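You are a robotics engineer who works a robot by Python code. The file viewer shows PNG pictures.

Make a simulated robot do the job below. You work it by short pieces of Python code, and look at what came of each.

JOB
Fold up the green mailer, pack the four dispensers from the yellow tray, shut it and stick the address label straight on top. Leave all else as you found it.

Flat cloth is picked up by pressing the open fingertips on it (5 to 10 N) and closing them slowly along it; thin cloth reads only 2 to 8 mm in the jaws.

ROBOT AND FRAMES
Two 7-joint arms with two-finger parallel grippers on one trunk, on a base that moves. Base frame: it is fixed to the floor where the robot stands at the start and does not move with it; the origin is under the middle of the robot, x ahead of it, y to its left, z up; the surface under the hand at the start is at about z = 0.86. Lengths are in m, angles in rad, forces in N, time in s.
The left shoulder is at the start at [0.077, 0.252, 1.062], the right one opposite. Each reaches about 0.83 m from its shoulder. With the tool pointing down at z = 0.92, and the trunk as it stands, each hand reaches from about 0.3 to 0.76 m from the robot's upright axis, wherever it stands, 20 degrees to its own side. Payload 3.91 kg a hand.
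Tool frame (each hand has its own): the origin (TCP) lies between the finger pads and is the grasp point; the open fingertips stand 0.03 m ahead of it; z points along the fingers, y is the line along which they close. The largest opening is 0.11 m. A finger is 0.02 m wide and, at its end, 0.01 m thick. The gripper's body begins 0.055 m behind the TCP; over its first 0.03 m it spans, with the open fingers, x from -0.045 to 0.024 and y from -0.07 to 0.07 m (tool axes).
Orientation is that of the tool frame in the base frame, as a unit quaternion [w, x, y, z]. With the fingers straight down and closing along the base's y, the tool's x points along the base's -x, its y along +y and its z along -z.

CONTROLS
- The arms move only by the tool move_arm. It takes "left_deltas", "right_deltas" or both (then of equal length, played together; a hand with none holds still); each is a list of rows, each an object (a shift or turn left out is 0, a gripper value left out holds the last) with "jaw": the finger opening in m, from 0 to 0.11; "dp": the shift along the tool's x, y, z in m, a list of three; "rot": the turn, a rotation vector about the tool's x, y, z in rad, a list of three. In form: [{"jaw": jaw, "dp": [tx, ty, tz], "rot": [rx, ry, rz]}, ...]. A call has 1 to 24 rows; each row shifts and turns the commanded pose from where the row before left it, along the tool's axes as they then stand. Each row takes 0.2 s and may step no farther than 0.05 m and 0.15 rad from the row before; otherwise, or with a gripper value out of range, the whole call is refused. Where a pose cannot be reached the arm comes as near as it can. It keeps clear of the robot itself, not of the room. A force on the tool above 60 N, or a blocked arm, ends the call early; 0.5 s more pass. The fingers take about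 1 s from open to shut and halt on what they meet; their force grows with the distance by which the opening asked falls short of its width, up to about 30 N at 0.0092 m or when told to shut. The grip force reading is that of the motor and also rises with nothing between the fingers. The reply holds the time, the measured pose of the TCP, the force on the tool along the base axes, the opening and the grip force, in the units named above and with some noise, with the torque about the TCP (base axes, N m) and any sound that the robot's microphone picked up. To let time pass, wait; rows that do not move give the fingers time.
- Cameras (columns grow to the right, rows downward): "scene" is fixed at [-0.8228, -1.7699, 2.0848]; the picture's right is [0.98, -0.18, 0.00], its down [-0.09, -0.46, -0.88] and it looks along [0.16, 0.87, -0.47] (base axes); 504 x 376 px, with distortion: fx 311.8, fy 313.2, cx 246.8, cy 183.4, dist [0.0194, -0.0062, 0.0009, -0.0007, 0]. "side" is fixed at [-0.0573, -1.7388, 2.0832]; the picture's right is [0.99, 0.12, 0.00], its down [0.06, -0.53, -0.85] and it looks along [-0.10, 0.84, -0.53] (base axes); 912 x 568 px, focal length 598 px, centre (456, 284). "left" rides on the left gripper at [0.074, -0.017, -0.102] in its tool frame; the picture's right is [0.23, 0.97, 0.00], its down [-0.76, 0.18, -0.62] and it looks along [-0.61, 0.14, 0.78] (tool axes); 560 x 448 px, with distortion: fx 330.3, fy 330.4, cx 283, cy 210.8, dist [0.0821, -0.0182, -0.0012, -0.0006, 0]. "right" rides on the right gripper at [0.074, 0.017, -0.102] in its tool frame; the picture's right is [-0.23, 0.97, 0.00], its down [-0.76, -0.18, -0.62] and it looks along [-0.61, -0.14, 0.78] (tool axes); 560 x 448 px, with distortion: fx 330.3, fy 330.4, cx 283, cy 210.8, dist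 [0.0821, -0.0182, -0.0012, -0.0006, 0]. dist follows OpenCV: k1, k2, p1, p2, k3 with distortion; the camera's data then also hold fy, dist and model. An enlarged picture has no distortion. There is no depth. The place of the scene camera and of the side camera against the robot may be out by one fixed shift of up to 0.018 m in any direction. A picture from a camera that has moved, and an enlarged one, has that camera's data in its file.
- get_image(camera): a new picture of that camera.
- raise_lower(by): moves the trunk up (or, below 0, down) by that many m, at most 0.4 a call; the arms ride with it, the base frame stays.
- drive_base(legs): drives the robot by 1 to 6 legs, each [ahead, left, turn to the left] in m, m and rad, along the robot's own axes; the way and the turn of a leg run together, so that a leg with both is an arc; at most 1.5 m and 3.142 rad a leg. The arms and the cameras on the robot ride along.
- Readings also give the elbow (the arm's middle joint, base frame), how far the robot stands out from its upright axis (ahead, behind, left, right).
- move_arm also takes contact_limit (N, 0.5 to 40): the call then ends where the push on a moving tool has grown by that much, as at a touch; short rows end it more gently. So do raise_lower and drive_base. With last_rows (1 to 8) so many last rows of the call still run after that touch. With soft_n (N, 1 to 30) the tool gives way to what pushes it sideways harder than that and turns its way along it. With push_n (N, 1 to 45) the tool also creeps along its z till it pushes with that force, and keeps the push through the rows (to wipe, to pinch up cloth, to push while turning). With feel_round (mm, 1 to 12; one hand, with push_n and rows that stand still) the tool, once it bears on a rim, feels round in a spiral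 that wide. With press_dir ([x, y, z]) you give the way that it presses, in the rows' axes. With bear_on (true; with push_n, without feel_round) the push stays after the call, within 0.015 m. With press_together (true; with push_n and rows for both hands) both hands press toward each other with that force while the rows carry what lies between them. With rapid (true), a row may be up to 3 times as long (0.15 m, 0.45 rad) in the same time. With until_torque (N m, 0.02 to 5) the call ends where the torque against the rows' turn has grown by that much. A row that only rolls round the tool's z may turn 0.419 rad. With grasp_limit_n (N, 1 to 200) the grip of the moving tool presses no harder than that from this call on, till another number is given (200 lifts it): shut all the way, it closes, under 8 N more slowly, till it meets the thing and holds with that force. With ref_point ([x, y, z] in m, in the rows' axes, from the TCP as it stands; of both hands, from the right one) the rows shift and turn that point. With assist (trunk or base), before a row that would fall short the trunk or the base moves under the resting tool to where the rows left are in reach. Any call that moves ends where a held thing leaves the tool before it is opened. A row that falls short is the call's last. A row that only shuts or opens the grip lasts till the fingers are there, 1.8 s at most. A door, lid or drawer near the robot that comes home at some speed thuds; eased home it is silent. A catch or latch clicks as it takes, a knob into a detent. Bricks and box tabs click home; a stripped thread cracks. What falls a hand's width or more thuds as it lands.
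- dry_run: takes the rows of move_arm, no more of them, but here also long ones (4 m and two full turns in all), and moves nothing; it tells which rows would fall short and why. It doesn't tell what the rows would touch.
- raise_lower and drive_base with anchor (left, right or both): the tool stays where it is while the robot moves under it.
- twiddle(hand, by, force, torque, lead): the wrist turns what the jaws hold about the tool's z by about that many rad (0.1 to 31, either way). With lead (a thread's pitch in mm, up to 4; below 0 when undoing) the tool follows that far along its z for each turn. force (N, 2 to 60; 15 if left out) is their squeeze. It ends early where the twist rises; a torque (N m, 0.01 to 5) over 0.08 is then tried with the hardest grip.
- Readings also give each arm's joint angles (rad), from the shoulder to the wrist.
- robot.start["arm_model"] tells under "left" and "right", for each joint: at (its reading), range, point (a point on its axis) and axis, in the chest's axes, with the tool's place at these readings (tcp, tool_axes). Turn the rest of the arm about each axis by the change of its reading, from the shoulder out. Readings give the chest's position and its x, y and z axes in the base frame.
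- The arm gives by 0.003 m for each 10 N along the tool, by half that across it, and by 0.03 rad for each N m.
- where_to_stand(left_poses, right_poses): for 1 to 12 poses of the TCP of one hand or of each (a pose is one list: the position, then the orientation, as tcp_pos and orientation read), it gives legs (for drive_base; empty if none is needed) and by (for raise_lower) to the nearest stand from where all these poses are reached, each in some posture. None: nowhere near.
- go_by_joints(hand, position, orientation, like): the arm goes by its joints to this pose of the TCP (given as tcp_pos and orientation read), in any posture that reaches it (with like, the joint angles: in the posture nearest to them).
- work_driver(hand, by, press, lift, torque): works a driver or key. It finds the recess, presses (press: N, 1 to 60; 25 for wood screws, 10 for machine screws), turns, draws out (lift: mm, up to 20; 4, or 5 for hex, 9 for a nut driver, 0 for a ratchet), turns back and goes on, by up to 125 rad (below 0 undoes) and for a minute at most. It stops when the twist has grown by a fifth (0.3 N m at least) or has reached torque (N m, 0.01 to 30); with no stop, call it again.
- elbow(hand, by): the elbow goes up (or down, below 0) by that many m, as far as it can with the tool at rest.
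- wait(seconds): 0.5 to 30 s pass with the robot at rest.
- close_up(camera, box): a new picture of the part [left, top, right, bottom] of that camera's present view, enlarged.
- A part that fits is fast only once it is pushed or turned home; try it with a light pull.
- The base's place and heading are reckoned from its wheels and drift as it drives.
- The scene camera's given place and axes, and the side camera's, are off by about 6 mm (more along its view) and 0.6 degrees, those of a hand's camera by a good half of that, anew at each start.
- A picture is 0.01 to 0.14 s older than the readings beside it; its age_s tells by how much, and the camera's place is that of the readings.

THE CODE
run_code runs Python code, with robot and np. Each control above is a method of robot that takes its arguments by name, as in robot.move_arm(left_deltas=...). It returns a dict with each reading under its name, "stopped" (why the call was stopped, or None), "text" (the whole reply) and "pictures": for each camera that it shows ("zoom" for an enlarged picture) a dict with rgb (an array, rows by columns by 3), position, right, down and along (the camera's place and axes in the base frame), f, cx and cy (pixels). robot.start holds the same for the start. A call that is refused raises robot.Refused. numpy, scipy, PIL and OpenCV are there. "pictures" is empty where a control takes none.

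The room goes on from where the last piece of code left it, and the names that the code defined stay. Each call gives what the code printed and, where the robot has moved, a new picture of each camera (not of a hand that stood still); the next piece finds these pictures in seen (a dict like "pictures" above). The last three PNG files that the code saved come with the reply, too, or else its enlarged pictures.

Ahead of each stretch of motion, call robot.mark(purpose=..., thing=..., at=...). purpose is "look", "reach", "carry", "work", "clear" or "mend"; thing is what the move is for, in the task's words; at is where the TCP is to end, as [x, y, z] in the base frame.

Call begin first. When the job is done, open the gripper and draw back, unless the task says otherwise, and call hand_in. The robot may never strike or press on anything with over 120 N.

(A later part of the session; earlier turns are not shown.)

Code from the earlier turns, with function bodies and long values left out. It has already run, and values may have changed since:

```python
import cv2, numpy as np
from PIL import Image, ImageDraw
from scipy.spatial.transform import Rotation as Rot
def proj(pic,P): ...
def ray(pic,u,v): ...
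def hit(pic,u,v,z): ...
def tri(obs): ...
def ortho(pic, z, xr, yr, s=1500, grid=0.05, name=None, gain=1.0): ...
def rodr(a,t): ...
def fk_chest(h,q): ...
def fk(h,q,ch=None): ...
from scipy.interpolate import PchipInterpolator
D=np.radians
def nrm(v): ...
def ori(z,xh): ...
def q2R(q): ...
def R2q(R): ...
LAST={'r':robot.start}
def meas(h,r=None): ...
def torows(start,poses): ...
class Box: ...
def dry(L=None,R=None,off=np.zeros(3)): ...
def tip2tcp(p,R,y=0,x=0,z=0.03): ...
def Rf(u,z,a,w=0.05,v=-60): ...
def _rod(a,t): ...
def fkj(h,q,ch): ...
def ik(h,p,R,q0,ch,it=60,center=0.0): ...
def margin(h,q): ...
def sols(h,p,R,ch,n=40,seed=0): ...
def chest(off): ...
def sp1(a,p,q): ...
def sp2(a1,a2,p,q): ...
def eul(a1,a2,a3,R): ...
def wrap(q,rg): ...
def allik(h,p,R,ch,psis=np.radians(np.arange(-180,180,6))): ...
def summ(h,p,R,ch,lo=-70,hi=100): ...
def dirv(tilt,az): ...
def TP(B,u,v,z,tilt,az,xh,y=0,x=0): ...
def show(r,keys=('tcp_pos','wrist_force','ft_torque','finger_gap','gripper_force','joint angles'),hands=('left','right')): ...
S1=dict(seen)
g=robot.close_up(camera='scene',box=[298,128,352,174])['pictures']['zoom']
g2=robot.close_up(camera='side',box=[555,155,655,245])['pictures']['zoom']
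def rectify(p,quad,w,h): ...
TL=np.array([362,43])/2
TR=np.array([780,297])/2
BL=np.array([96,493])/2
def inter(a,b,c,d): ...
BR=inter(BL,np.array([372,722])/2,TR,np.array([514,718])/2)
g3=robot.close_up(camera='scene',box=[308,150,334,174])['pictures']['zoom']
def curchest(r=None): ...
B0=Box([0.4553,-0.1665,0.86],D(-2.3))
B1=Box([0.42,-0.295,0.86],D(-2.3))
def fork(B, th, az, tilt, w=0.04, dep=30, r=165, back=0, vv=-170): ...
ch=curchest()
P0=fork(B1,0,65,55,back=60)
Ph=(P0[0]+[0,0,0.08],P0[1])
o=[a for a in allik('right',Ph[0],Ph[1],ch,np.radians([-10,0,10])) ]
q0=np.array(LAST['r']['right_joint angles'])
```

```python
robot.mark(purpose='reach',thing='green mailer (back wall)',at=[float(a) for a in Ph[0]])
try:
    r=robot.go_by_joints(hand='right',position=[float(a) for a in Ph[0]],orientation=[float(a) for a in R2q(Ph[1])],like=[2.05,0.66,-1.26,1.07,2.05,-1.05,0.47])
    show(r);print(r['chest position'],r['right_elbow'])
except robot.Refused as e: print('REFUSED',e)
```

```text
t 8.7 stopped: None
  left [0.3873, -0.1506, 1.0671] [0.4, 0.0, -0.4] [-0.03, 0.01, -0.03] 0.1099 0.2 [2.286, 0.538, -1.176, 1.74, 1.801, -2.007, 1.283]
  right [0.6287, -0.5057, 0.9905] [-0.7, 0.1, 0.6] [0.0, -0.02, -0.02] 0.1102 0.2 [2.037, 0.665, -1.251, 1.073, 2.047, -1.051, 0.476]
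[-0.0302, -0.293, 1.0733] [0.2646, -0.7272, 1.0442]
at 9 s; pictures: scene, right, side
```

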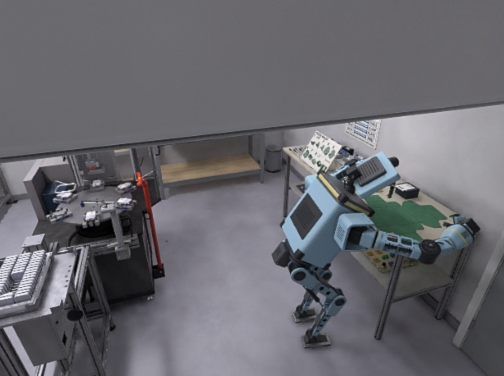

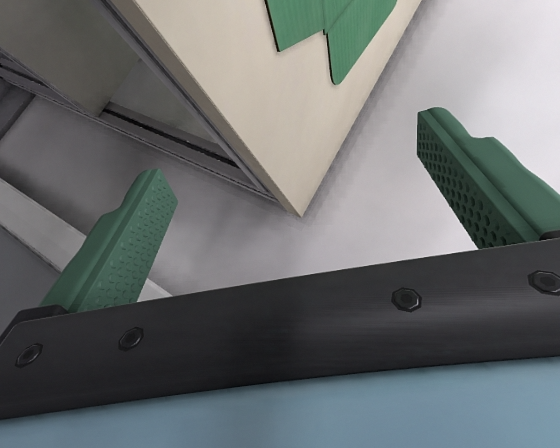

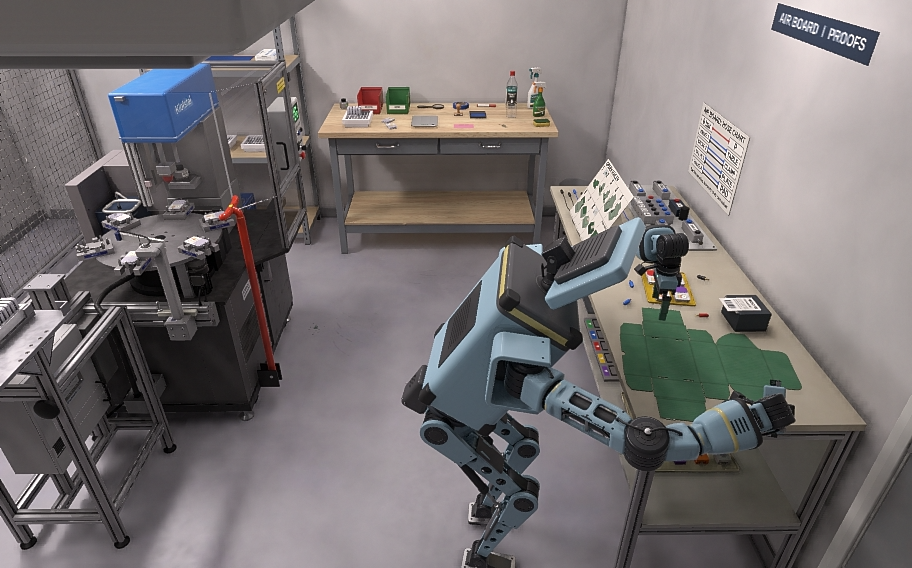

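```python
CMD={h:meas(h)+(0.11,) for h in('left','right')}
def sync(h,jaw=None):
    p,R=meas(h);CMD[h]=(p,R,CMD[h][2] if jaw is None else jaw)
def spline(start,wps):
    P=[start]
    for w in wps: P.append((np.array(w[0],float),w[1],w[2] if len(w)>2 and w[2] is not None else P[-1][2]))
    return P
def sample(P,ts,tq):
    pos=PchipInterpolator(ts,np.array([a[0] for a in P]))(tq)
    Rr=Rot.from_matrix(np.array([a[1] for a in P]));R0=Rr[len(P)//2]
    rv=PchipInterpolator(ts,(R0.inv()*Rr).as_rotvec())(tq);Rs=(R0*Rot.from_rotvec(rv)).as_matrix()
    jw=np.interp(tq,ts,[a[2] for a in P])
    return [(pos[i],Rs[i],jw[i]) for i in range(len(tq))]
def cost(a,b,v,w): return max(np.linalg.norm(a[0]-b[0])/v,Rot.from_matrix(a[1].T@b[1]).magnitude()/w,abs(a[2]-b[2])/0.022,0.05)
def plan(L=None,R=None,v=0.04,w=0.12,ease=True):
    Ps={h:spline(CMD[h],W) for h,W in(('left',L),('right',R)) if W}
    cs={h:np.array([cost(P[i],P[i+1],v,w) for i in range(len(P)-1)]) for h,P in Ps.items()}
    if len(Ps)==2 and len(L)==len(R): c=np.maximum(cs['left'],cs['right']);cs={h:c for h in Ps}
    T=max(c.sum() for c in cs.values());n=max(1,int(np.ceil(T+(1 if ease and T>1.5 else 0))))
    while True:
        st=np.ones(n)
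        if ease and n>=3: st[0]=st[-1]=0.5
        tq=np.cumsum(st)/st.sum();out={}
        for h,P in Ps.items(): out[h]=sample(P,np.r_[0,np.cumsum(cs[h])]/cs[h].sum(),np.clip(tq,0,1))
        ok=all(np.linalg.norm(r_['dp'])<0.0495 and np.linalg.norm(r_['rot'])<0.149 for h in out for r_ in torows(CMD[h][:2],out[h]))
        if ok: return out
        n+=1
def play(pl,hold=0,dryrun=False,quiet=False,**kw):
    pl={h:list(P)+[P[-1]]*hold for h,P in pl.items()}
    n=len(next(iter(pl.values())))
    if dryrun:
        idx=np.unique(np.round(np.linspace(0,n-1,min(n,24))).astype(int))
        try: return robot.dry_run(**{h+'_deltas':torows(CMD[h][:2],[P[i] for i in idx]) for h,P in pl.items()})['text']
        except robot.Refused as e: return 'REFUSED '+str(e)
    k=int(np.ceil(n/24));m=int(np.ceil(n/k))
    for i in range(0,n,m):
        args={h+'_deltas':torows(CMD[h][:2],P[i:i+m]) for h,P in pl.items()}
        r=robot.move_arm(**args,**kw);LAST['r']=r
        for h,P in pl.items(): CMD[h]=P[i:i+m][-1]
        if r['stopped'] or 'push_n' in kw or 'soft_n' in kw:
            for h in pl: sync(h)
        if r['stopped']: break
    if not quiet:
        show(r)
        for h in pl:
            p,R=meas(h);print('  err',h,np.round(1000*(p-pl[h][-1][0]),1),np.round(np.degrees(Rot.from_matrix(R@pl[h][-1][1].T).as_rotvec()),1))
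    return r
def mark(purpose,thing,p): robot.mark(purpose=purpose,thing=thing,at=[round(float(a),4) for a in p])
def Lhold(B,z,lean=35,u=10,v=75,w=0.03): return TP(B,u,v,z,lean,0,[-1,0,0],x=0.01)+(w,)
pl=plan(L=[Lhold(B0,60,30),Lhold(B0,13)])
print(len(pl['left']),play(pl,dryrun=True))
mark('reach','green mailer',Lhold(B0,3)[0])
r=play(pl,hold=0)
r=play(plan(L=[Lhold(B0,-6)],v=0.003,ease=False),contact_limit=4)
p,R=meas('left');print('contact z',(p+R@[0.01,0,0.03]))
```

```text
7 every row is in reach
t 10.4 stopped: None
  left [0.4599, -0.0913, 0.9055] [-0.2, 0.6, 0.1] [-0.04, 0.02, 0.03] 0.0304 0.1 [2.053, 0.867, -1.489, 2.112, 0.965, -1.403, 1.241]
  right [0.6285, -0.5061, 0.9907] [-0.4, 0.3, -0.6] [0.0, -0.01, 0.0] 0.1102 0.1 [2.035, 0.663, -1.25, 1.072, 2.047, -1.051, 0.473]
  >> left joints allow a turn about the tool's z of: [4.538, -2.443]
  err left [0.6 0.3 2.2] [0.  0.1 0.3]
t 12.2 stopped: stopped in row 6 (left hand): the force on the tool changed by as much as was asked; the commanded pose now lies on the row's line, as far along as the tool got
  left [0.4614, -0.0916, 0.8936] [0.2, 0.4, -0.2] [-0.01, -0.02, 0.03] 0.0301 0.1 [2.026, 0.867, -1.496, 2.11, 0.937, -1.391, 1.246]
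  right [0.6284, -0.5062, 0.9903] [0.7, 0.0, -0.8] [0.0, 0.01, 0.02] 0.1102 0.0 [2.035, 0.663, -1.25, 1.072, 2.047, -1.051, 0.473]
  >> left joints allow a turn about the tool's z of: [4.712, -2.618] | stopped in row 6 (left hand): the force on the tool changed by as much as was asked; the commanded pose now lies on the row's line, as far along as the tool got
  err left [ 2.1 -0.   9.3] [0.1 0.2 0.2]
contact z [ 0.4703 -0.0919  0.8633]
at 12 s; pictures: scene, left, side
```

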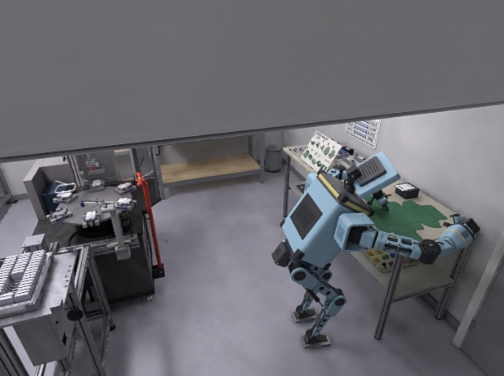

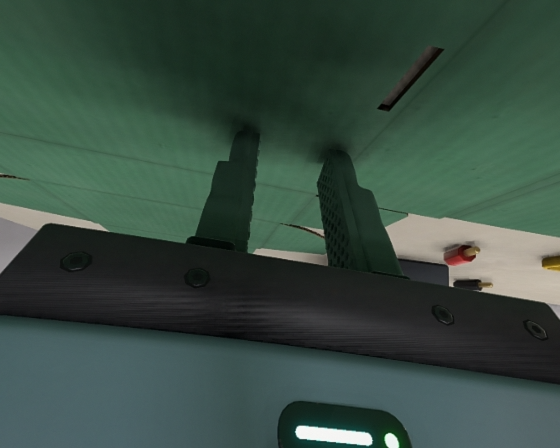

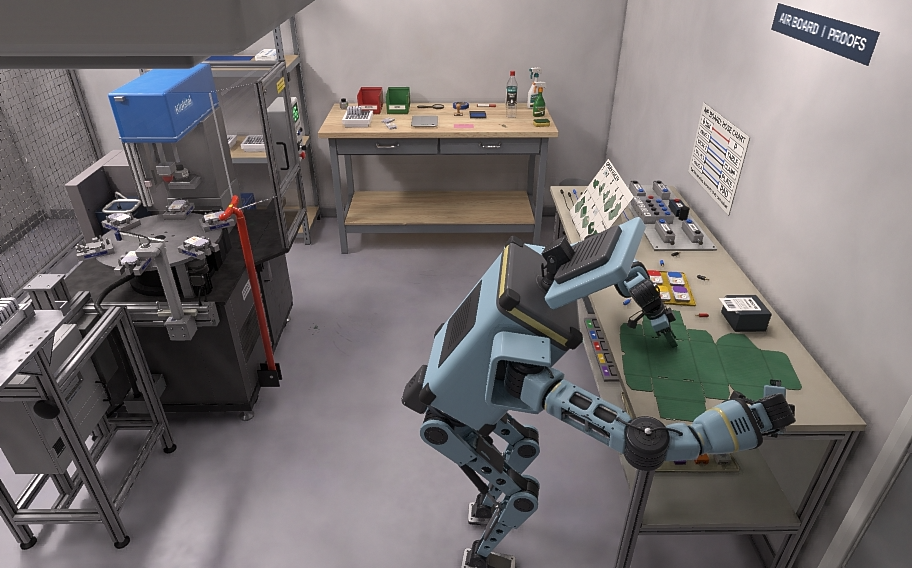

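```python
def down(h): return [float(a) for a in CMD[h][1].T@np.array([0,0,-1.])]
im0=seen['left']['rgb'].copy()
def slotpos(im):
    g=im.astype(float);m=(g[...,0]>g[...,1]*0.95)[20:130,340:480];ys,xs=np.nonzero(m);return (xs.mean()+340,ys.mean()+20,len(xs)) if len(xs) else None
print(slotpos(im0))
dl=B1.c-B0.c
p0,R0,_=CMD['left']
mark('work','green mailer (slide to the bench corner)',p0+dl)
r=play(plan(L=[(p0+dl*0.25,R0)],v=0.012),push_n=6,press_dir=down('left'))
sp=slotpos(r['pictures']['left']['rgb']);print(sp)
if sp and np.hypot(sp[0]-slotpos(im0)[0],sp[1]-slotpos(im0)[1])<12:
    t=p0+dl;t[2]=CMD['left'][0][2]
    r=play(plan(L=[(t,R0)],v=0.016),push_n=6,press_dir=down('left'))
    print(slotpos(r['pictures']['left']['rgb']))
```

```text
(np.float64(411.22208737864077), np.float64(75.43325242718447), 824)
t 13.3 stopped: None
  left [0.45, -0.1229, 0.8924] [0.4, 2.8, 6.9] [0.05, -0.1, 0.05] 0.03 0.1 [2.018, 0.785, -1.491, 2.126, 0.906, -1.454, 1.326]
  right [0.6281, -0.5062, 0.9905] [-0.3, 1.1, -0.1] [0.0, 0.0, 0.05] 0.1102 0.1 [2.035, 0.663, -1.25, 1.072, 2.047, -1.051, 0.473]
  >> left joints allow a turn about the tool's z of: [4.712, -2.443]
  err left [-2.6  0.8 -1.2] [ 0.  -0.5  0.3]
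Traceback (most recent call last):
  File "code19", line 11, in <module>
    sp=slotpos(r['pictures']['left']['rgb']);print(sp)
               ~~~~~~~~~~~~~^^^^^^^^
KeyError: 'left'
at 13 s; pictures: scene, left, side
```

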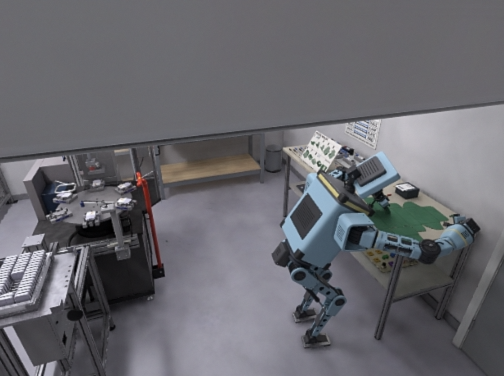

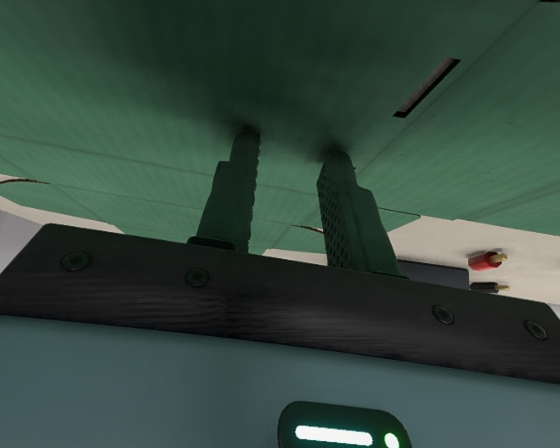

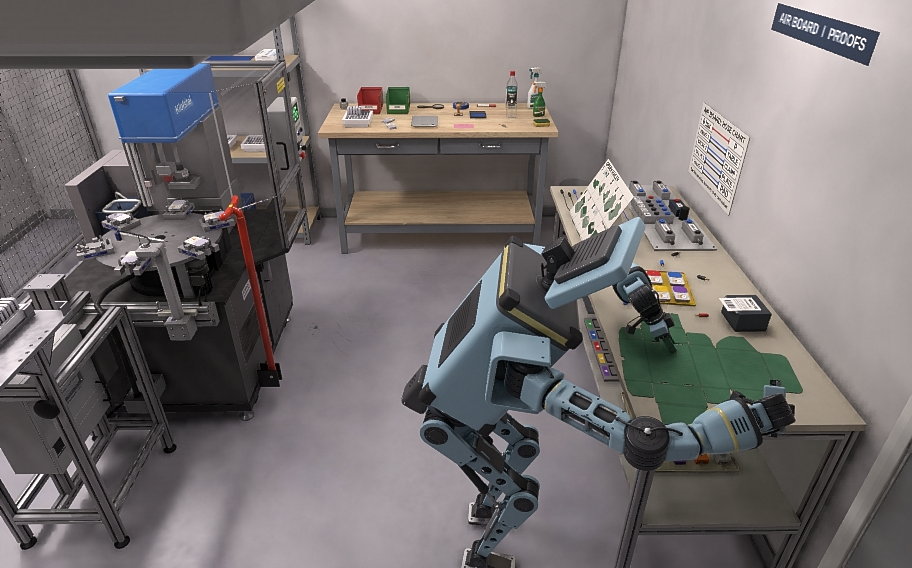

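```python
# flat blank outline in box coordinates (mm)
def mir(P): return [(u,-v) for u,v in P]
PAN={'base':[(-73,-107),(73,-107),(73,107),(-73,107)],
 'front':[(-73,-105),(-73,105),(-154.5,105),(-154.5,-105)],
 'back':[(73,-105),(154.5,-105),(154.5,105),(73,105)],
 'lid':[(155,-97.5),(294,-97.5),(294,97.5),(155,97.5)],
 'tuck':[(294,-93),(350,-93),(364,-87),(369,-74),(369,74),(364,87),(350,93),(294,93)],
 'dustL':[(156,97.5),(160,116),(168,132),(187,151),(215,170),(261,170),(287,98)],
 'earFL':[(-76,104),(-76,168),(-79,172),(-136.5,172),(-150,147),(-153,104)],
 'earBL':[(76,104),(76,168),(79,172),(136.5,172),(150,147),(153,104)],
 'outL':[(-73,107),(73,107),(73,191.5),(-73,191.5)],
 'stripL':[(-69,191.5),(69,191.5),(69,197.5),(-69,197.5)],
 'inL':[(-69,197.5),(69,197.5),(65.5,278.5),(50,278.5),(49,281.5),(27,281.5),(26,278.5),(-26,278.5),(-27,281.5),(-49,281.5),(-50,278.5),(-65.5,278.5)]}
for k in list(PAN):
    if k.endswith('L'): PAN[k[:-1]+'R']=mir(PAN[k])
# hinge: parent, point (u,v), fold axis
HIN={'front':('base',(-73,0),(0,1,0)),'back':('base',(73,0),(0,-1,0)),'lid':('back',(155,0),(0,-1,0)),'tuck':('lid',(294,0),(0,-1,0))}
for sd,sg in(('L',1),('R',-1)):
    HIN['dust'+sd]=('lid',(0,sg*97.5),(sg,0,0));HIN['earF'+sd]=('front',(0,sg*103.5),(sg,0,0));HIN['earB'+sd]=('back',(0,sg*103.5),(sg,0,0))
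    HIN['out'+sd]=('base',(0,sg*107),(sg,0,0));HIN['strip'+sd]=('out'+sd,(0,sg*191.5),(sg,0,0));HIN['in'+sd]=('strip'+sd,(0,sg*197.5),(sg,0,0))
HZ=1.5
def xf(k,A):
    if k=='base': return np.eye(3),np.zeros(3)
    par,pt,ax=HIN[k];R,t=xf(par,A);Ri=_rod(np.array(ax,float),D(A.get(k,0)));p=np.array([*pt,HZ])
    return R@Ri,R@(p-Ri@p)+t
def ppt(k,A,u,v,z=3): R,t=xf(k,A);return R@np.array([u,v,z])+t
SLOTS=[[(a*23,b*99),(a*52.5,b*99),(a*52.5,b*103),(a*23,b*103)] for a in(1,-1) for b in(1,-1)]
def overlay(pic,B,A={},name=None,sc=2,gain=1.4,only=None,z=3):
    im=np.clip(pic['rgb']*float(gain),0,255).astype(np.uint8);I=Image.fromarray(im).resize((int(im.shape[1]*sc),int(im.shape[0]*sc)),Image.BICUBIC);d=ImageDraw.Draw(I,'RGBA')
    for k,P in list(PAN.items())+[('base',S_) for S_ in SLOTS]:
        if only and k not in only: continue
        for a,b in zip(P,P[1:]+P[:1]):
            X=np.array([B.P(*ppt(k,A,*(np.array(a)*(1-t)+np.array(b)*t),z)) for t in np.linspace(0,1,9)])
            uv=(proj(pic,X)+0.5)*sc-0.5
            for i in range(8):
                if np.abs(uv[i:i+2]).max()<4000: d.line([tuple(uv[i]),tuple(uv[i+1])],fill=(255,60,60,170))
    if name:I.save(name)
    return I
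zs1=robot.close_up(camera='side',box=[600,290,830,434])['pictures']['zoom']
ortho(zs1,0.863,(0.25,0.85),(-0.55,0.15),s=1500,name='a.png',gain=1.3)
ortho(seen['left'],0.863,(0.38,0.68),(-0.33,0.05),s=2500,name='b.png',gain=1.5)
```

```text
at 13 s; pictures: a.png, b.png
```

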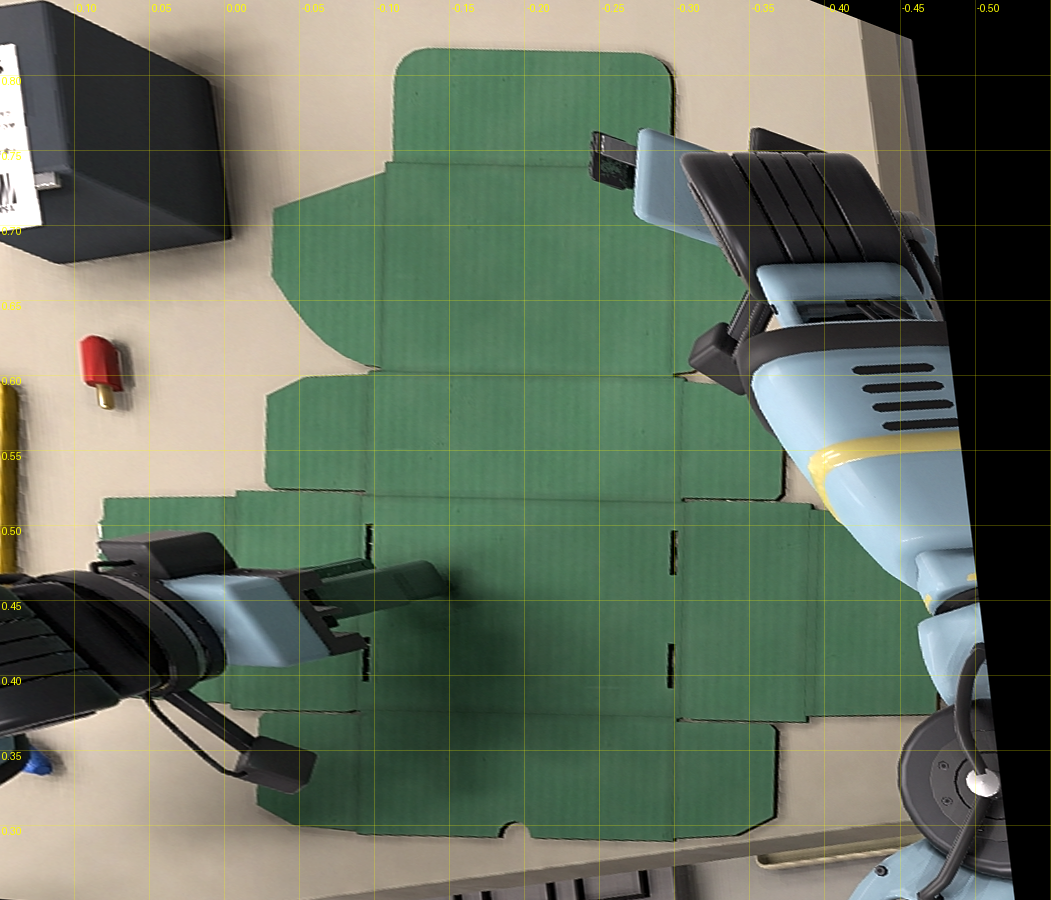

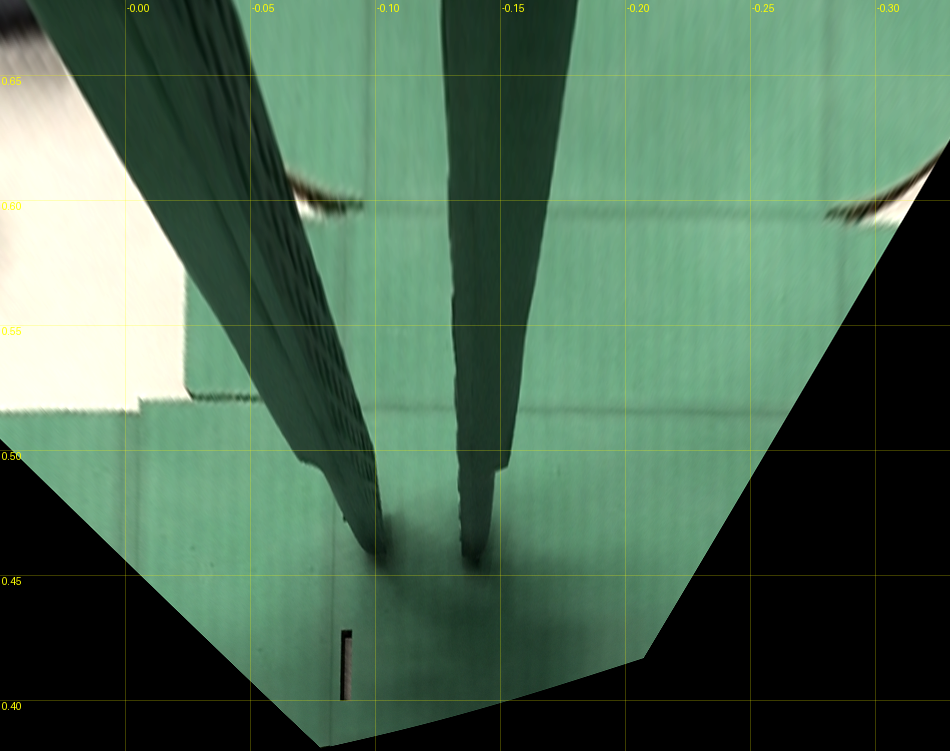

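```python
def rotz(a): return Rot.from_euler('z',a).as_matrix()
Bc=Box([0.4506,-0.190,0.86],D(-0.8))
def carry(h,Ba,Bb,f=1):
    p,R,_=CMD[h];Rz=rotz((Bb.yaw-Ba.yaw)*f);c=Ba.c+(Bb.c-Ba.c)*f
    return (c+Rz@(p-Ba.c),Rz@R)
T=carry('left',Bc,B1)
r=play(plan(L=[T],v=0.014),push_n=8,press_dir=down('left'))
zs1=robot.close_up(camera='side',box=[600,310,830,454])['pictures']['zoom']
ortho(zs1,0.863,(0.22,0.82),(-0.62,0.08),s=1500,name='a.png',gain=1.3)
```

```text
t 15.6 stopped: None
  left [0.4215, -0.2295, 0.8941] [0.9, 4.7, 8.9] [0.05, -0.1, 0.04] 0.0296 0.1 [1.997, 0.476, -1.482, 2.093, 0.864, -1.628, 1.504]
  right [0.628, -0.5059, 0.9908] [0.5, -1.0, -0.2] [0.0, 0.03, 0.0] 0.1102 0.1 [2.035, 0.663, -1.25, 1.072, 2.047, -1.051, 0.473]
  >> left joints allow a turn about the tool's z of: [5.061, -1.92]
  err left [ 0.3 -1.6  1.7] [ 0.   0.1 -0.1]
at 16 s; pictures: scene, left, side, a.png
```

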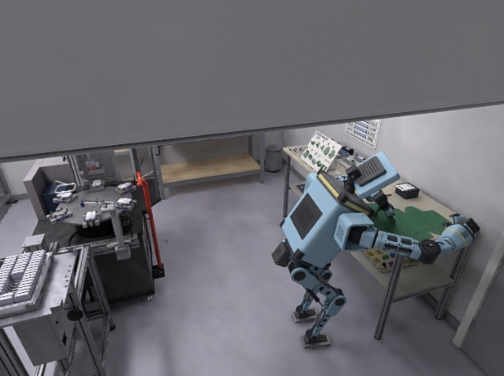

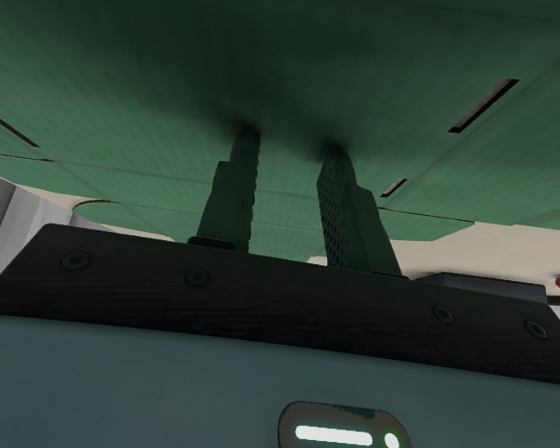

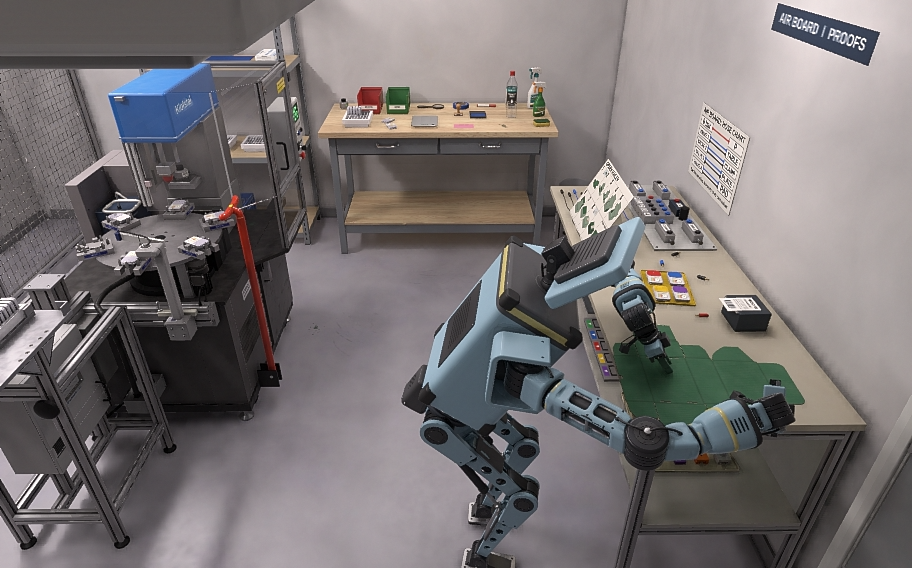

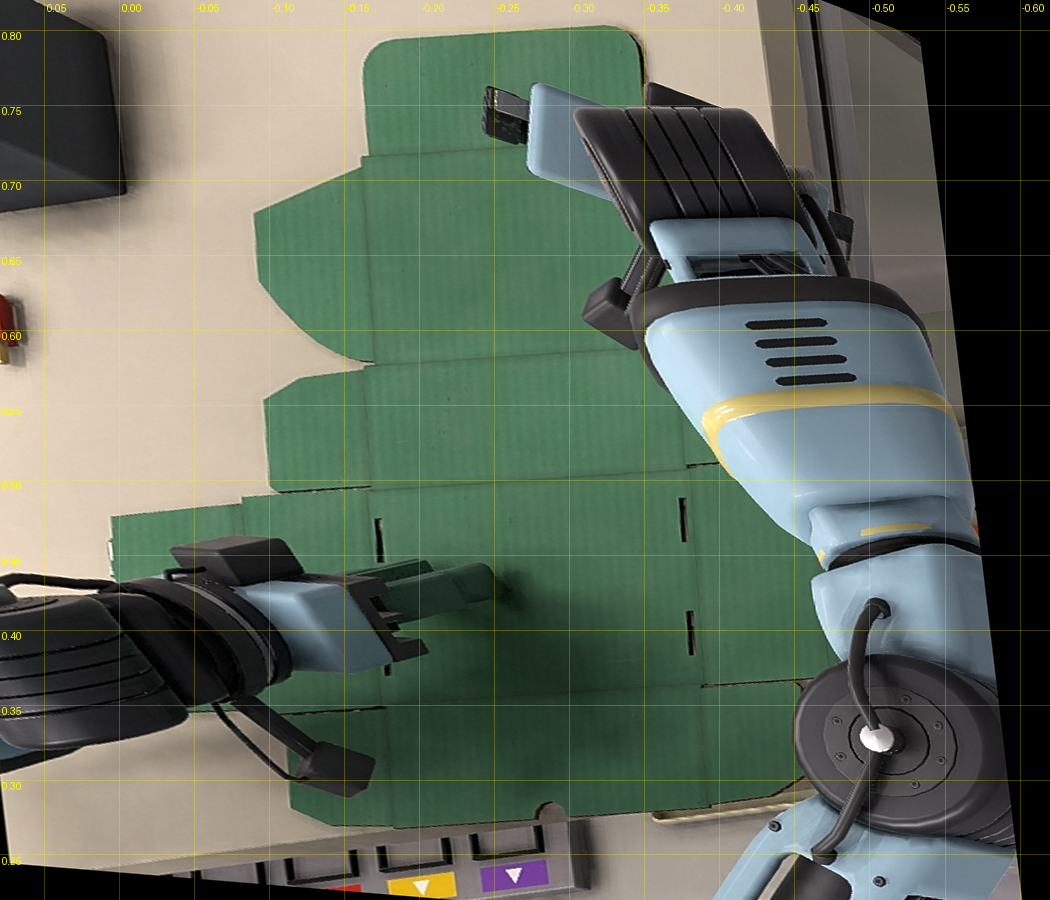

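```python
p,R,_=CMD['left']
T=(p+np.array([-0.011,-0.068,0]),R)
mark('work','green mailer (slide to the bench corner)',T[0])
r=play(plan(L=[T],v=0.016),push_n=12,press_dir=down('left'),bear_on=True)
zs1=robot.close_up(camera='side',box=[600,320,830,464])['pictures']['zoom']
ortho(zs1,0.863,(0.22,0.82),(-0.66,0.04),s=1500,name='a.png',gain=1.3)
pr=robot.get_image(camera='right')['pictures']['right']
Image.fromarray(pr['rgb']).save('b.png')
```

```text
t 17.3 stopped: None
  left [0.409, -0.2959, 0.8931] [0.4, 4.2, 10.7] [0.06, -0.11, 0.05] 0.0298 0.0 [1.986, 0.264, -1.48, 1.983, 0.841, -1.705, 1.573]
  right [0.6281, -0.5059, 0.9908] [0.0, 0.1, -0.6] [-0.05, -0.04, 0.01] 0.1102 0.0 [2.035, 0.663, -1.25, 1.072, 2.047, -1.051, 0.473]
  >> left joints allow a turn about the tool's z of: [5.061, -1.92]
  err left [-1.5  1.6 -1. ] [-0.  -0.3  0.1]
at 17 s; pictures: scene, left, side, a.png, b.png
```

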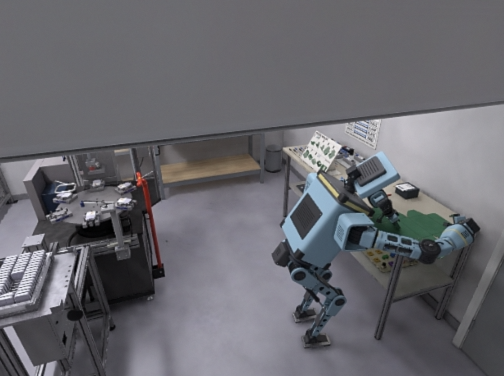

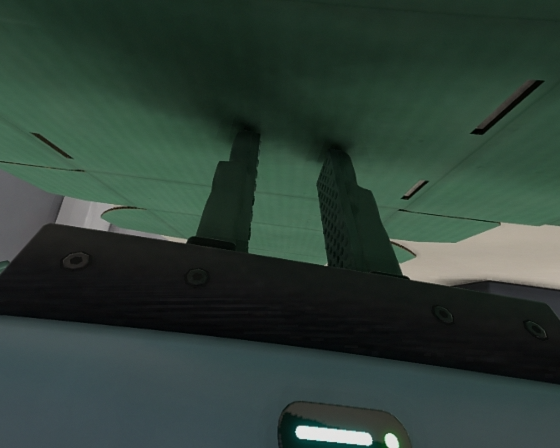

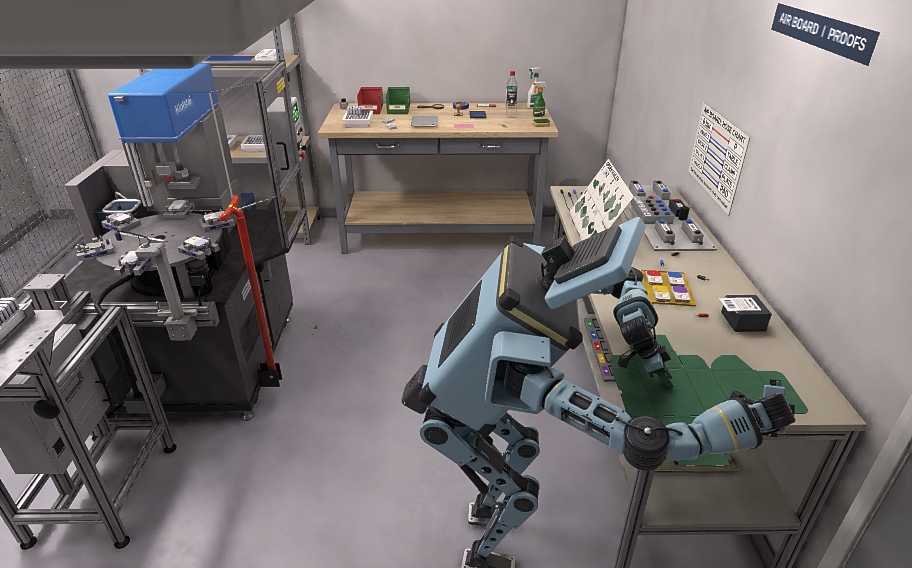

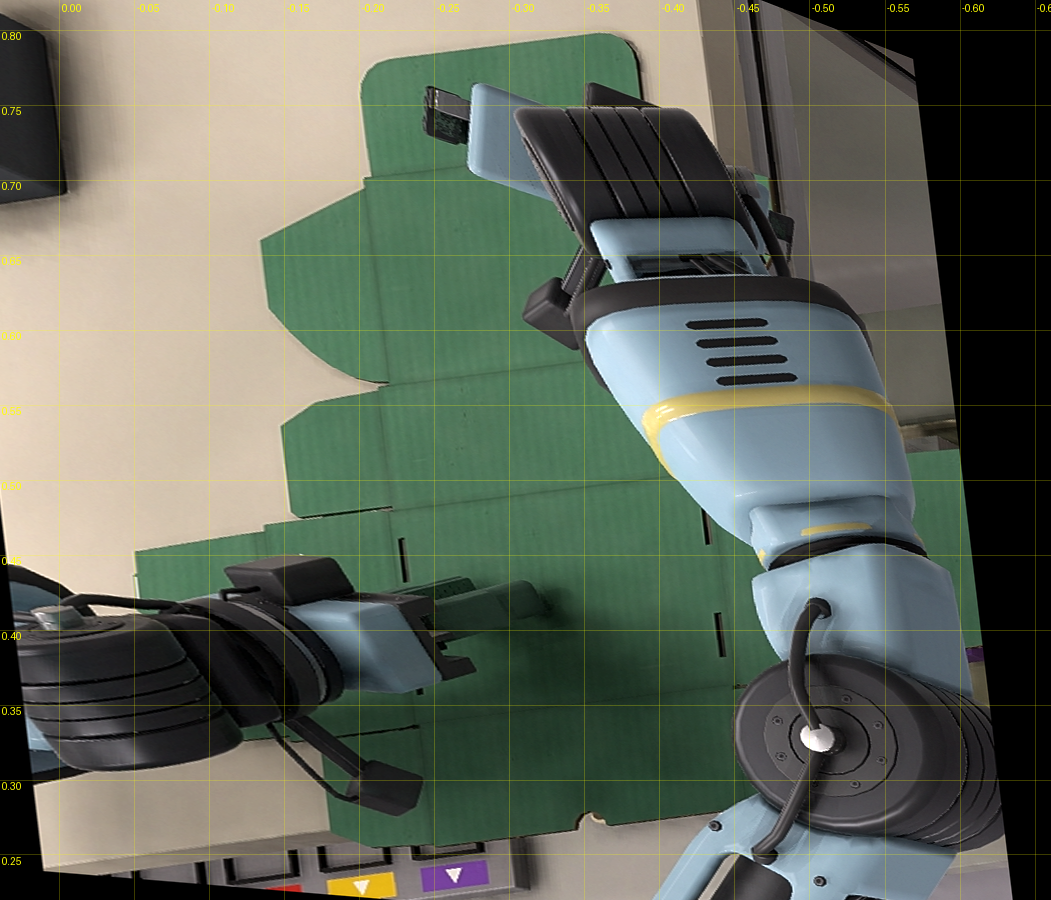

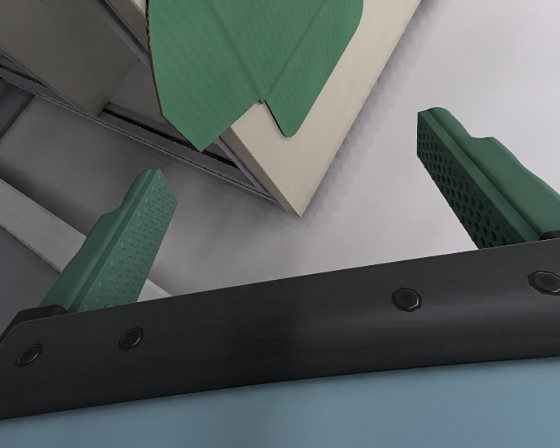

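```python
B1=Box([0.425,-0.3285,0.86],D(7.3))
for n,(u,v) in dict(dust_b=(200,151),dust_a=(157,96),dust_c=(256,103),lidF=(262,104),edge1=(230,128),corner=(302,217),edge2=(120,0)).items():
    print(n,B1.inv(hit(pr,u,v,0.863 if n[0] in 'dl' else 0.86)))
overlay(pr,B1,name='a.png')
overlay(seen['left'],B1,name='b.png')
```

```text
dust_b [ 262.4827 -173.5612    3.    ]
dust_a [ 206.127  -167.8021    3.    ]
dust_c [ 288.3231 -105.4667    3.    ]
lidF [ 296.0019 -100.3169    3.    ]
edge1 [ 280.5466 -139.2782    0.    ]
corner [ 514.7595 -133.5828    0.    ]
edge2 [ 161.5393 -145.1907    0.    ]
at 17 s; pictures: a.png, b.png
```

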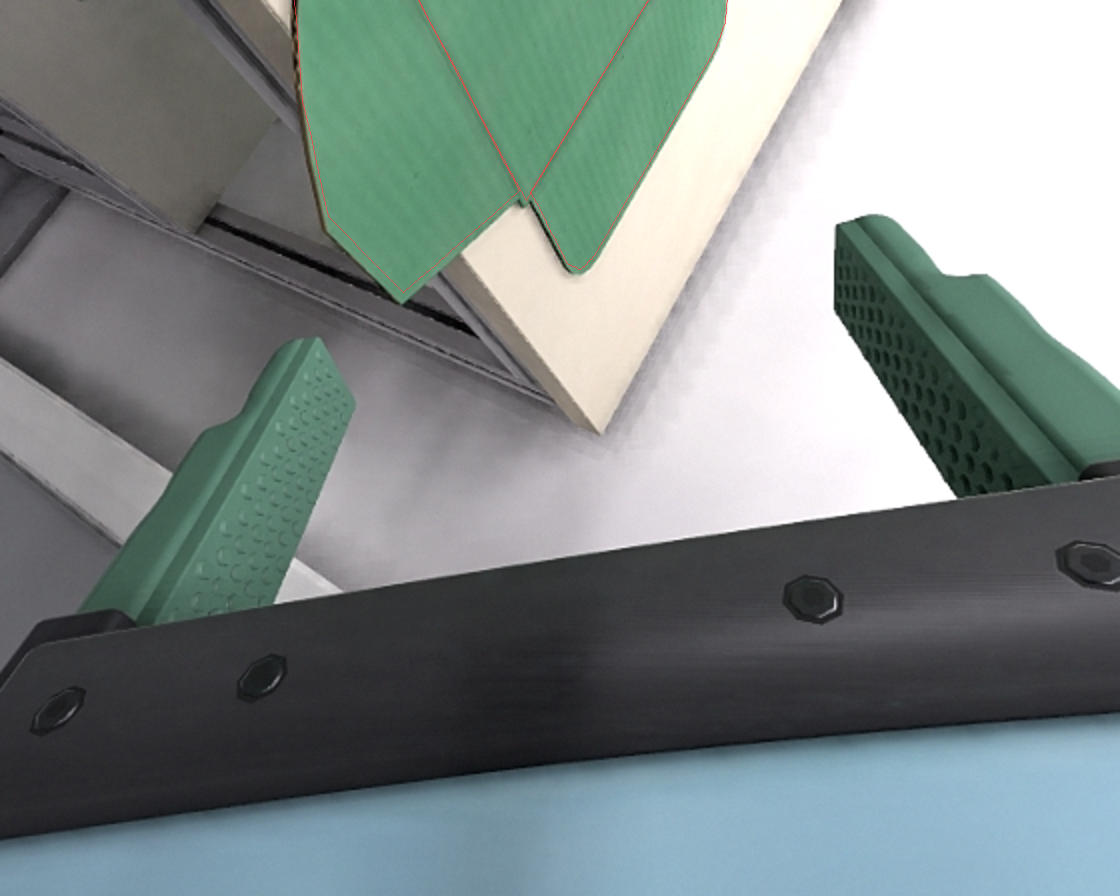

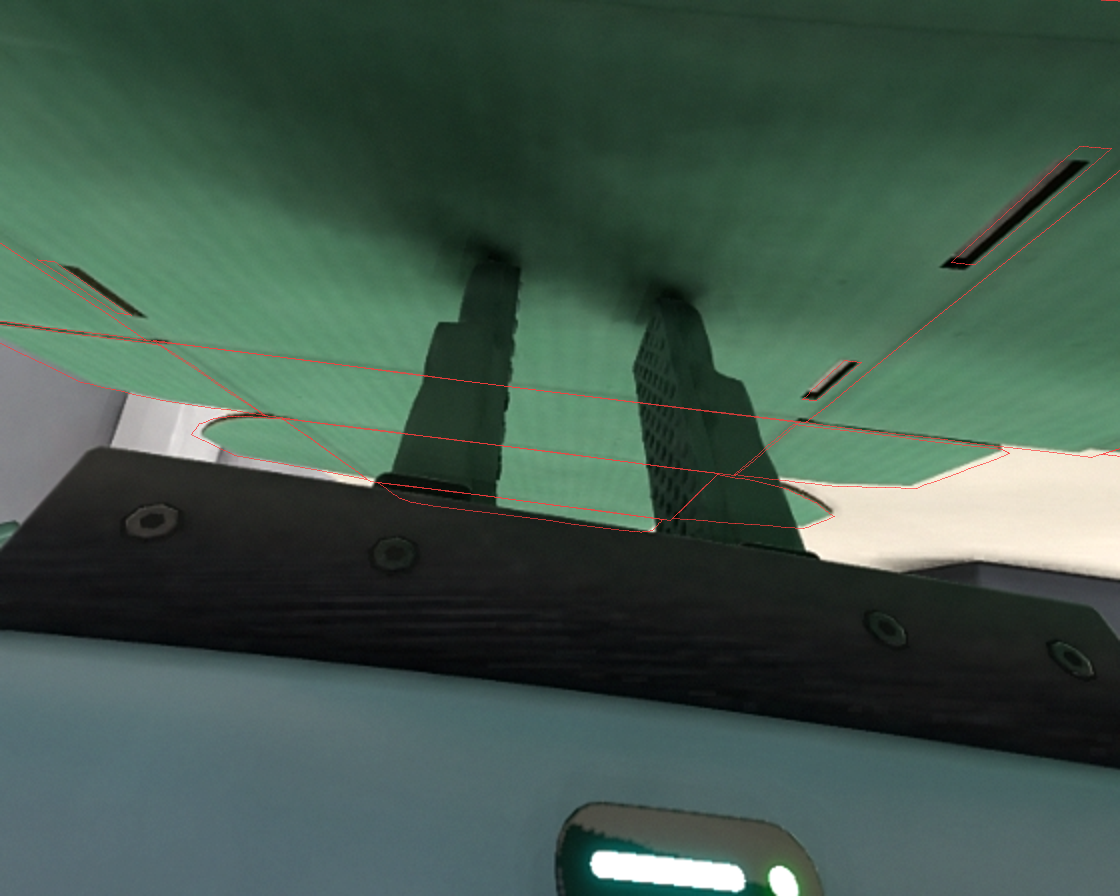

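```python
from matplotlib.path import Path as MPath
```

```text
Traceback (most recent call last):
  File "code24", line 2, in <module>
    from matplotlib.path import Path as MPath
ModuleNotFoundError: No module named 'matplotlib'
at 17 s; pictures: none, as the robot has not moved
```

```python
def gboxes(h,w):
    w=w*500;cy=17 if h=='right' else -17
    G={}
    for sg,n in((1,'f+'),(-1,'f-')):
        G[n]=[(np.array([0,sg*(w+t/2),(a+b)/2]),np.array([hw,t/2,(b-a)/2])) for a,b,t,hw in((10,30,10,10),(-15,10,15,10.5),(-55,-15,21,11))]
    G['body']=[(np.array([-10.5,0,-70]),np.array([34.5,70,15])),(np.array([0,0,-102]),np.array([27,66,18])),(np.array([-32,0,-110]),np.array([14,32,26]))]
    G['cam']=[(np.array([80,cy*1.2,-108]),np.array([20,22,20])),(np.array([52,cy*.6,-125]),np.array([22,12,10]))]
    G['wrist']=[(np.array([0,0,-135]),np.array([38,38,18])),(np.array([0,0,-190]),np.array([48,48,45]))]
    return G
def sdbox(X,c,hs):
    q=np.abs(X-c)-hs;return np.linalg.norm(np.maximum(q,0),axis=1)+np.minimum(q.max(1),0)
PS={}
for k,P in PAN.items():
    P=np.array(P,float);pts=[]
    for a,b in zip(P,np.roll(P,-1,0)):
        n=max(2,int(np.linalg.norm(b-a)/2));pts+=list(a+(b-a)*np.linspace(0,1,n)[:,None])
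    for u in np.arange(P[:,0].min(),P[:,0].max(),5):
        for v in np.arange(P[:,1].min(),P[:,1].max(),5):
            if cv2.pointPolygonTest(P.astype(np.float32),(float(u),float(v)),False)>0: pts.append((u,v))
    PS[k]=np.c_[np.array(pts),np.full(len(pts),1.5)]
T0=np.array([0.3145,-0.483,0.86]);Ta=rotz(D(8))
def tabled(Xw):
    q=(Xw-T0)@Ta*1000
    return sdbox(q,np.array([310,1000,-35]),np.array([310,1000,35]))
def gpts(h,P):
    out={}
    g=np.array([[a,b,c] for a in np.linspace(-1,1,5) for b in np.linspace(-1,1,7) for c in np.linspace(-1,1,5)])
    for n,bs in gboxes(h,P[2]).items(): out[n]=np.vstack([P[0]+((c+g*hs)/1000)@P[1].T for c,hs in bs])
    return out
def clear(h,P,B,A,thr=12,other=None):
    res=[]
    G=gboxes(h,P[2])
    for k in PAN:
        R,t=xf(k,A);X=B.c+((PS[k]@R.T+t)/1000)@B.R.T;X=(X-P[0])@P[1]*1000
        for n,bs in G.items():
            d=min(sdbox(X,c,hs).min() for c,hs in bs)-1.5
            if d<thr:res.append('%s/%s %.0f'%(n,k,d))
    for n,X in gpts(h,P).items():
        d=tabled(X).min()
        if d<thr:res.append('%s/table %.0f'%(n,d))
    if other is not None:
        X=np.vstack(list(gpts('left' if h=='right' else 'right',other).values()));X=(X-P[0])@P[1]*1000
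        d=min(sdbox(X,c,hs).min() for bs in G.values() for c,hs in bs)
        if d<40:res.append('hands %.0f'%d)
    return ', '.join(res)
B1=Box([0.426,-0.3295,0.86],D(7.2))
ch=curchest()
def fk_(th,**kw):
    f=min(1,th/100);return fork(B1,th,50+68*f,60+5*f,**{**dict(dep=28,w=0.04,r=160),**kw})
for th in (0,10,20,45,70,90,105,120):
    P=fk_(th);print(th,P[0],clear('right',P,B1,{'back':th},other=CMD['left']),'| L:',clear('left',CMD['left'],B1,{'back':th}),summ('right',P[0],P[1],ch).split('\n')[-1])
print(B1.inv(CMD['left'][0]+CMD['left'][1]@[0.01,0,0.03]))
```

```text
0 [ 0.676  -0.4585  0.877 ] f+/dustR 12, f-/dustR -0 | L: f+/base 0, f-/base -0, f+/table 3, f-/table 3     q6-1 psi [(-70, 15), (45, 50)] best -35 m=0.78 [ 1.73  0.4  -0.89  0.82  1.76 -0.94  0.2 ]
10 [ 0.6711 -0.4601  0.9049] f-/dustR -0 | L: f+/base 0, f-/base -0, f+/table 3, f-/table 3     q6-1 psi [(-70, 10), (35, 50)] best -35 m=0.81 [ 1.74  0.43 -0.88  0.85  1.9  -0.94  0.03]
20 [ 0.6615 -0.4621  0.9314] f-/dustR -0 | L: f+/base 0, f-/base -0, f+/table 3, f-/table 3     q6-1 psi [(-70, 5), (30, 50)] best -35 m=0.85 [ 1.74  0.46 -0.86  0.89  2.01 -0.97 -0.13]
45 [ 0.6188 -0.4688  0.9865] f-/dustR -0 | L: f+/base 0, f-/base -0, f+/table 3, f-/table 3     q6-1 psi [(-70, 0), (30, 45)] best -45 m=0.87 [ 1.66  0.5  -0.64  1.06  1.98 -1.14 -0.39]
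70 [ 0.5571 -0.477   1.018 ] f-/dustR -0 | L: f+/base 0, f-/base -0, f+/table 3, f-/table 3     q6-1 psi [(-70, 0), (30, 45)] best -40 m=0.86 [ 1.62  0.67 -0.64  1.38  2.01 -1.13 -0.58]
90 [ 0.5018 -0.4838  1.0222] f-/dustR -0 | L: f+/base 0, f-/base -0, f+/table 3, f-/table 3     q6-1 psi [(-70, 10), (30, 55)] best -45 m=0.82 [ 1.44  0.72 -0.43  1.7   1.79 -1.17 -0.63]
105 [ 0.4611 -0.4886  1.0125] f-/dustR -0 | L: f+/base 0, f-/base -0, f+/table 3, f-/table 3     q6-1 psi [(-70, 10), (25, 55)] best -65 m=0.57 [ 1.18  0.5  -0.05  1.94  1.48 -1.38 -0.7 ]
120 [ 0.4243 -0.4933  0.9923] f-/dustR -0 | L: f+/base 0, f-/base -0, body/lid 7, body/dustL 6, f+/table 3, f-/table 3     q6-1 psi [(-70, 0), (15, 25)] best -70 m=0.41 [ 0.95  0.42  0.1   2.11  1.48 -1.29 -0.97]
[-3.5647 33.8301  2.8561]
at 17 s; pictures: none, as the robot has not moved
```

```python
def fk_(th,dn=0,**kw):
    f=min(1,max(0,th)/100);P=fork(B1,th,50+68*f,60+5*f,**{**dict(dep=28,w=0.05,r=160),**kw})
    return (P[0]-P[1][:,1]*dn/1000,P[1],P[2])
pl=plan(R=[fk_(0,dn=7,back=55),fk_(0,dn=7,back=25),fk_(0,dn=6)],v=0.03)
for P in pl['right']: print(B1.inv(P[0]),P[2].round(3),clear('right',P,B1,{}))
print(play(pl,dryrun=True))
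```

```text
[ 180.5539 -200.2704  112.1302] 0.1 
[ 186.5189 -199.8506   80.3779] 0.081 
[ 195.2134 -198.452    55.1336] 0.062 
[ 206.698  -191.9453   36.5883] 0.05 f-/dustR 12
[ 223.7956 -169.9534   22.8862] 0.05 f-/dustR 6
[ 231.8867 -159.8912   16.1732] 0.05 f-/dustR 6
every row is in reach
at 17 s; pictures: scene, side
```

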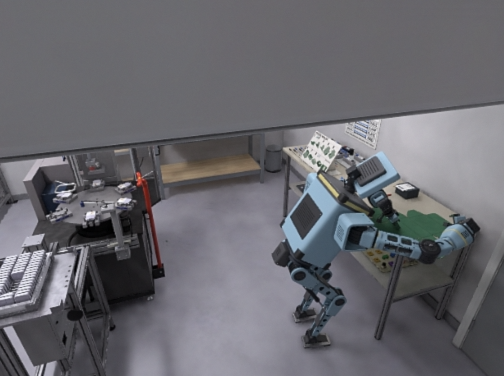

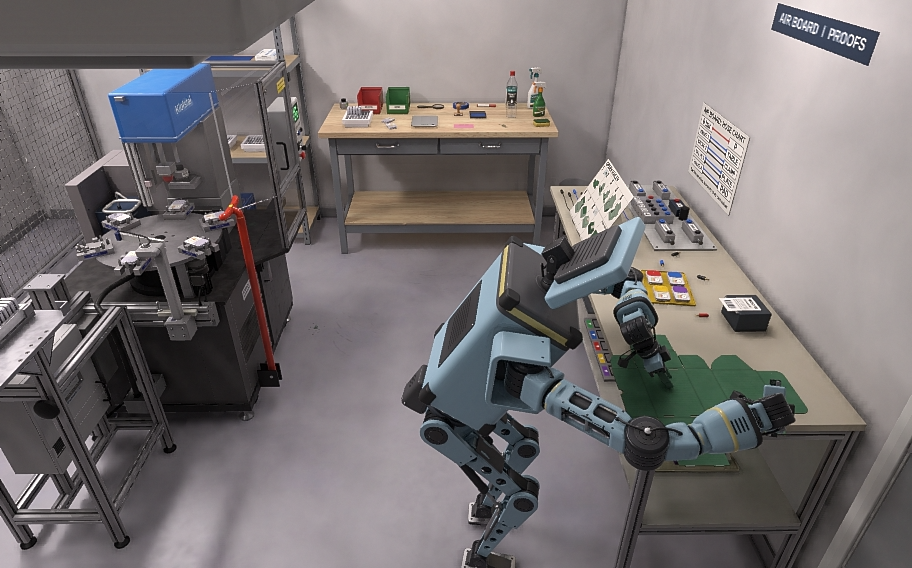

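```python
mark('reach','green mailer (back wall)',fk_(0,dn=6)[0])
r=play(pl,quiet=True)
show(r)
mark('work','green mailer (fold back wall up)',fk_(30)[0])
r=play(plan(R=[fk_(t) for t in (5,15,30)],v=0.02),hold=3)
zs1=robot.close_up(camera='side',box=[600,320,830,464])['pictures']['zoom']
overlay(zs1,B1,{'back':30},name='a.png',sc=1.2)
```

```text
t 19.7 stopped: None
  left [0.409, -0.2962, 0.893] [-1.9, 4.2, 12.7] [0.03, -0.08, 0.12] 0.0301 0.0 [1.984, 0.264, -1.48, 1.981, 0.841, -1.703, 1.573]
  right [0.6759, -0.4604, 0.8761] [-1.0, 0.3, -0.3] [0.02, -0.02, 0.04] 0.0501 0.2 [1.833, 0.454, -1.183, 0.819, 2.039, -0.834, 0.145]
  >> right joints allow a turn about the tool's z of: [3.142, -3.142]
t 21.6 stopped: None
  left [0.4084, -0.2975, 0.8925] [-1.4, 3.0, 12.2] [0.03, -0.08, -0.01] 0.0301 0.1 [1.984, 0.264, -1.48, 1.981, 0.841, -1.702, 1.571]
  right [0.646, -0.4614, 0.9594] [-0.6, -0.2, -2.1] [-0.01, 0.03, -0.01] 0.0501 0.5 [1.777, 0.538, -0.965, 0.965, 2.199, -0.949, -0.283]
  >> right joints allow a turn about the tool's z of: [3.491, -2.793]
  err right [ 1.1  0.9 -0.1] [ 0.1 -0.  -0.1]
at 22 s; pictures: scene, right, side, a.png
```

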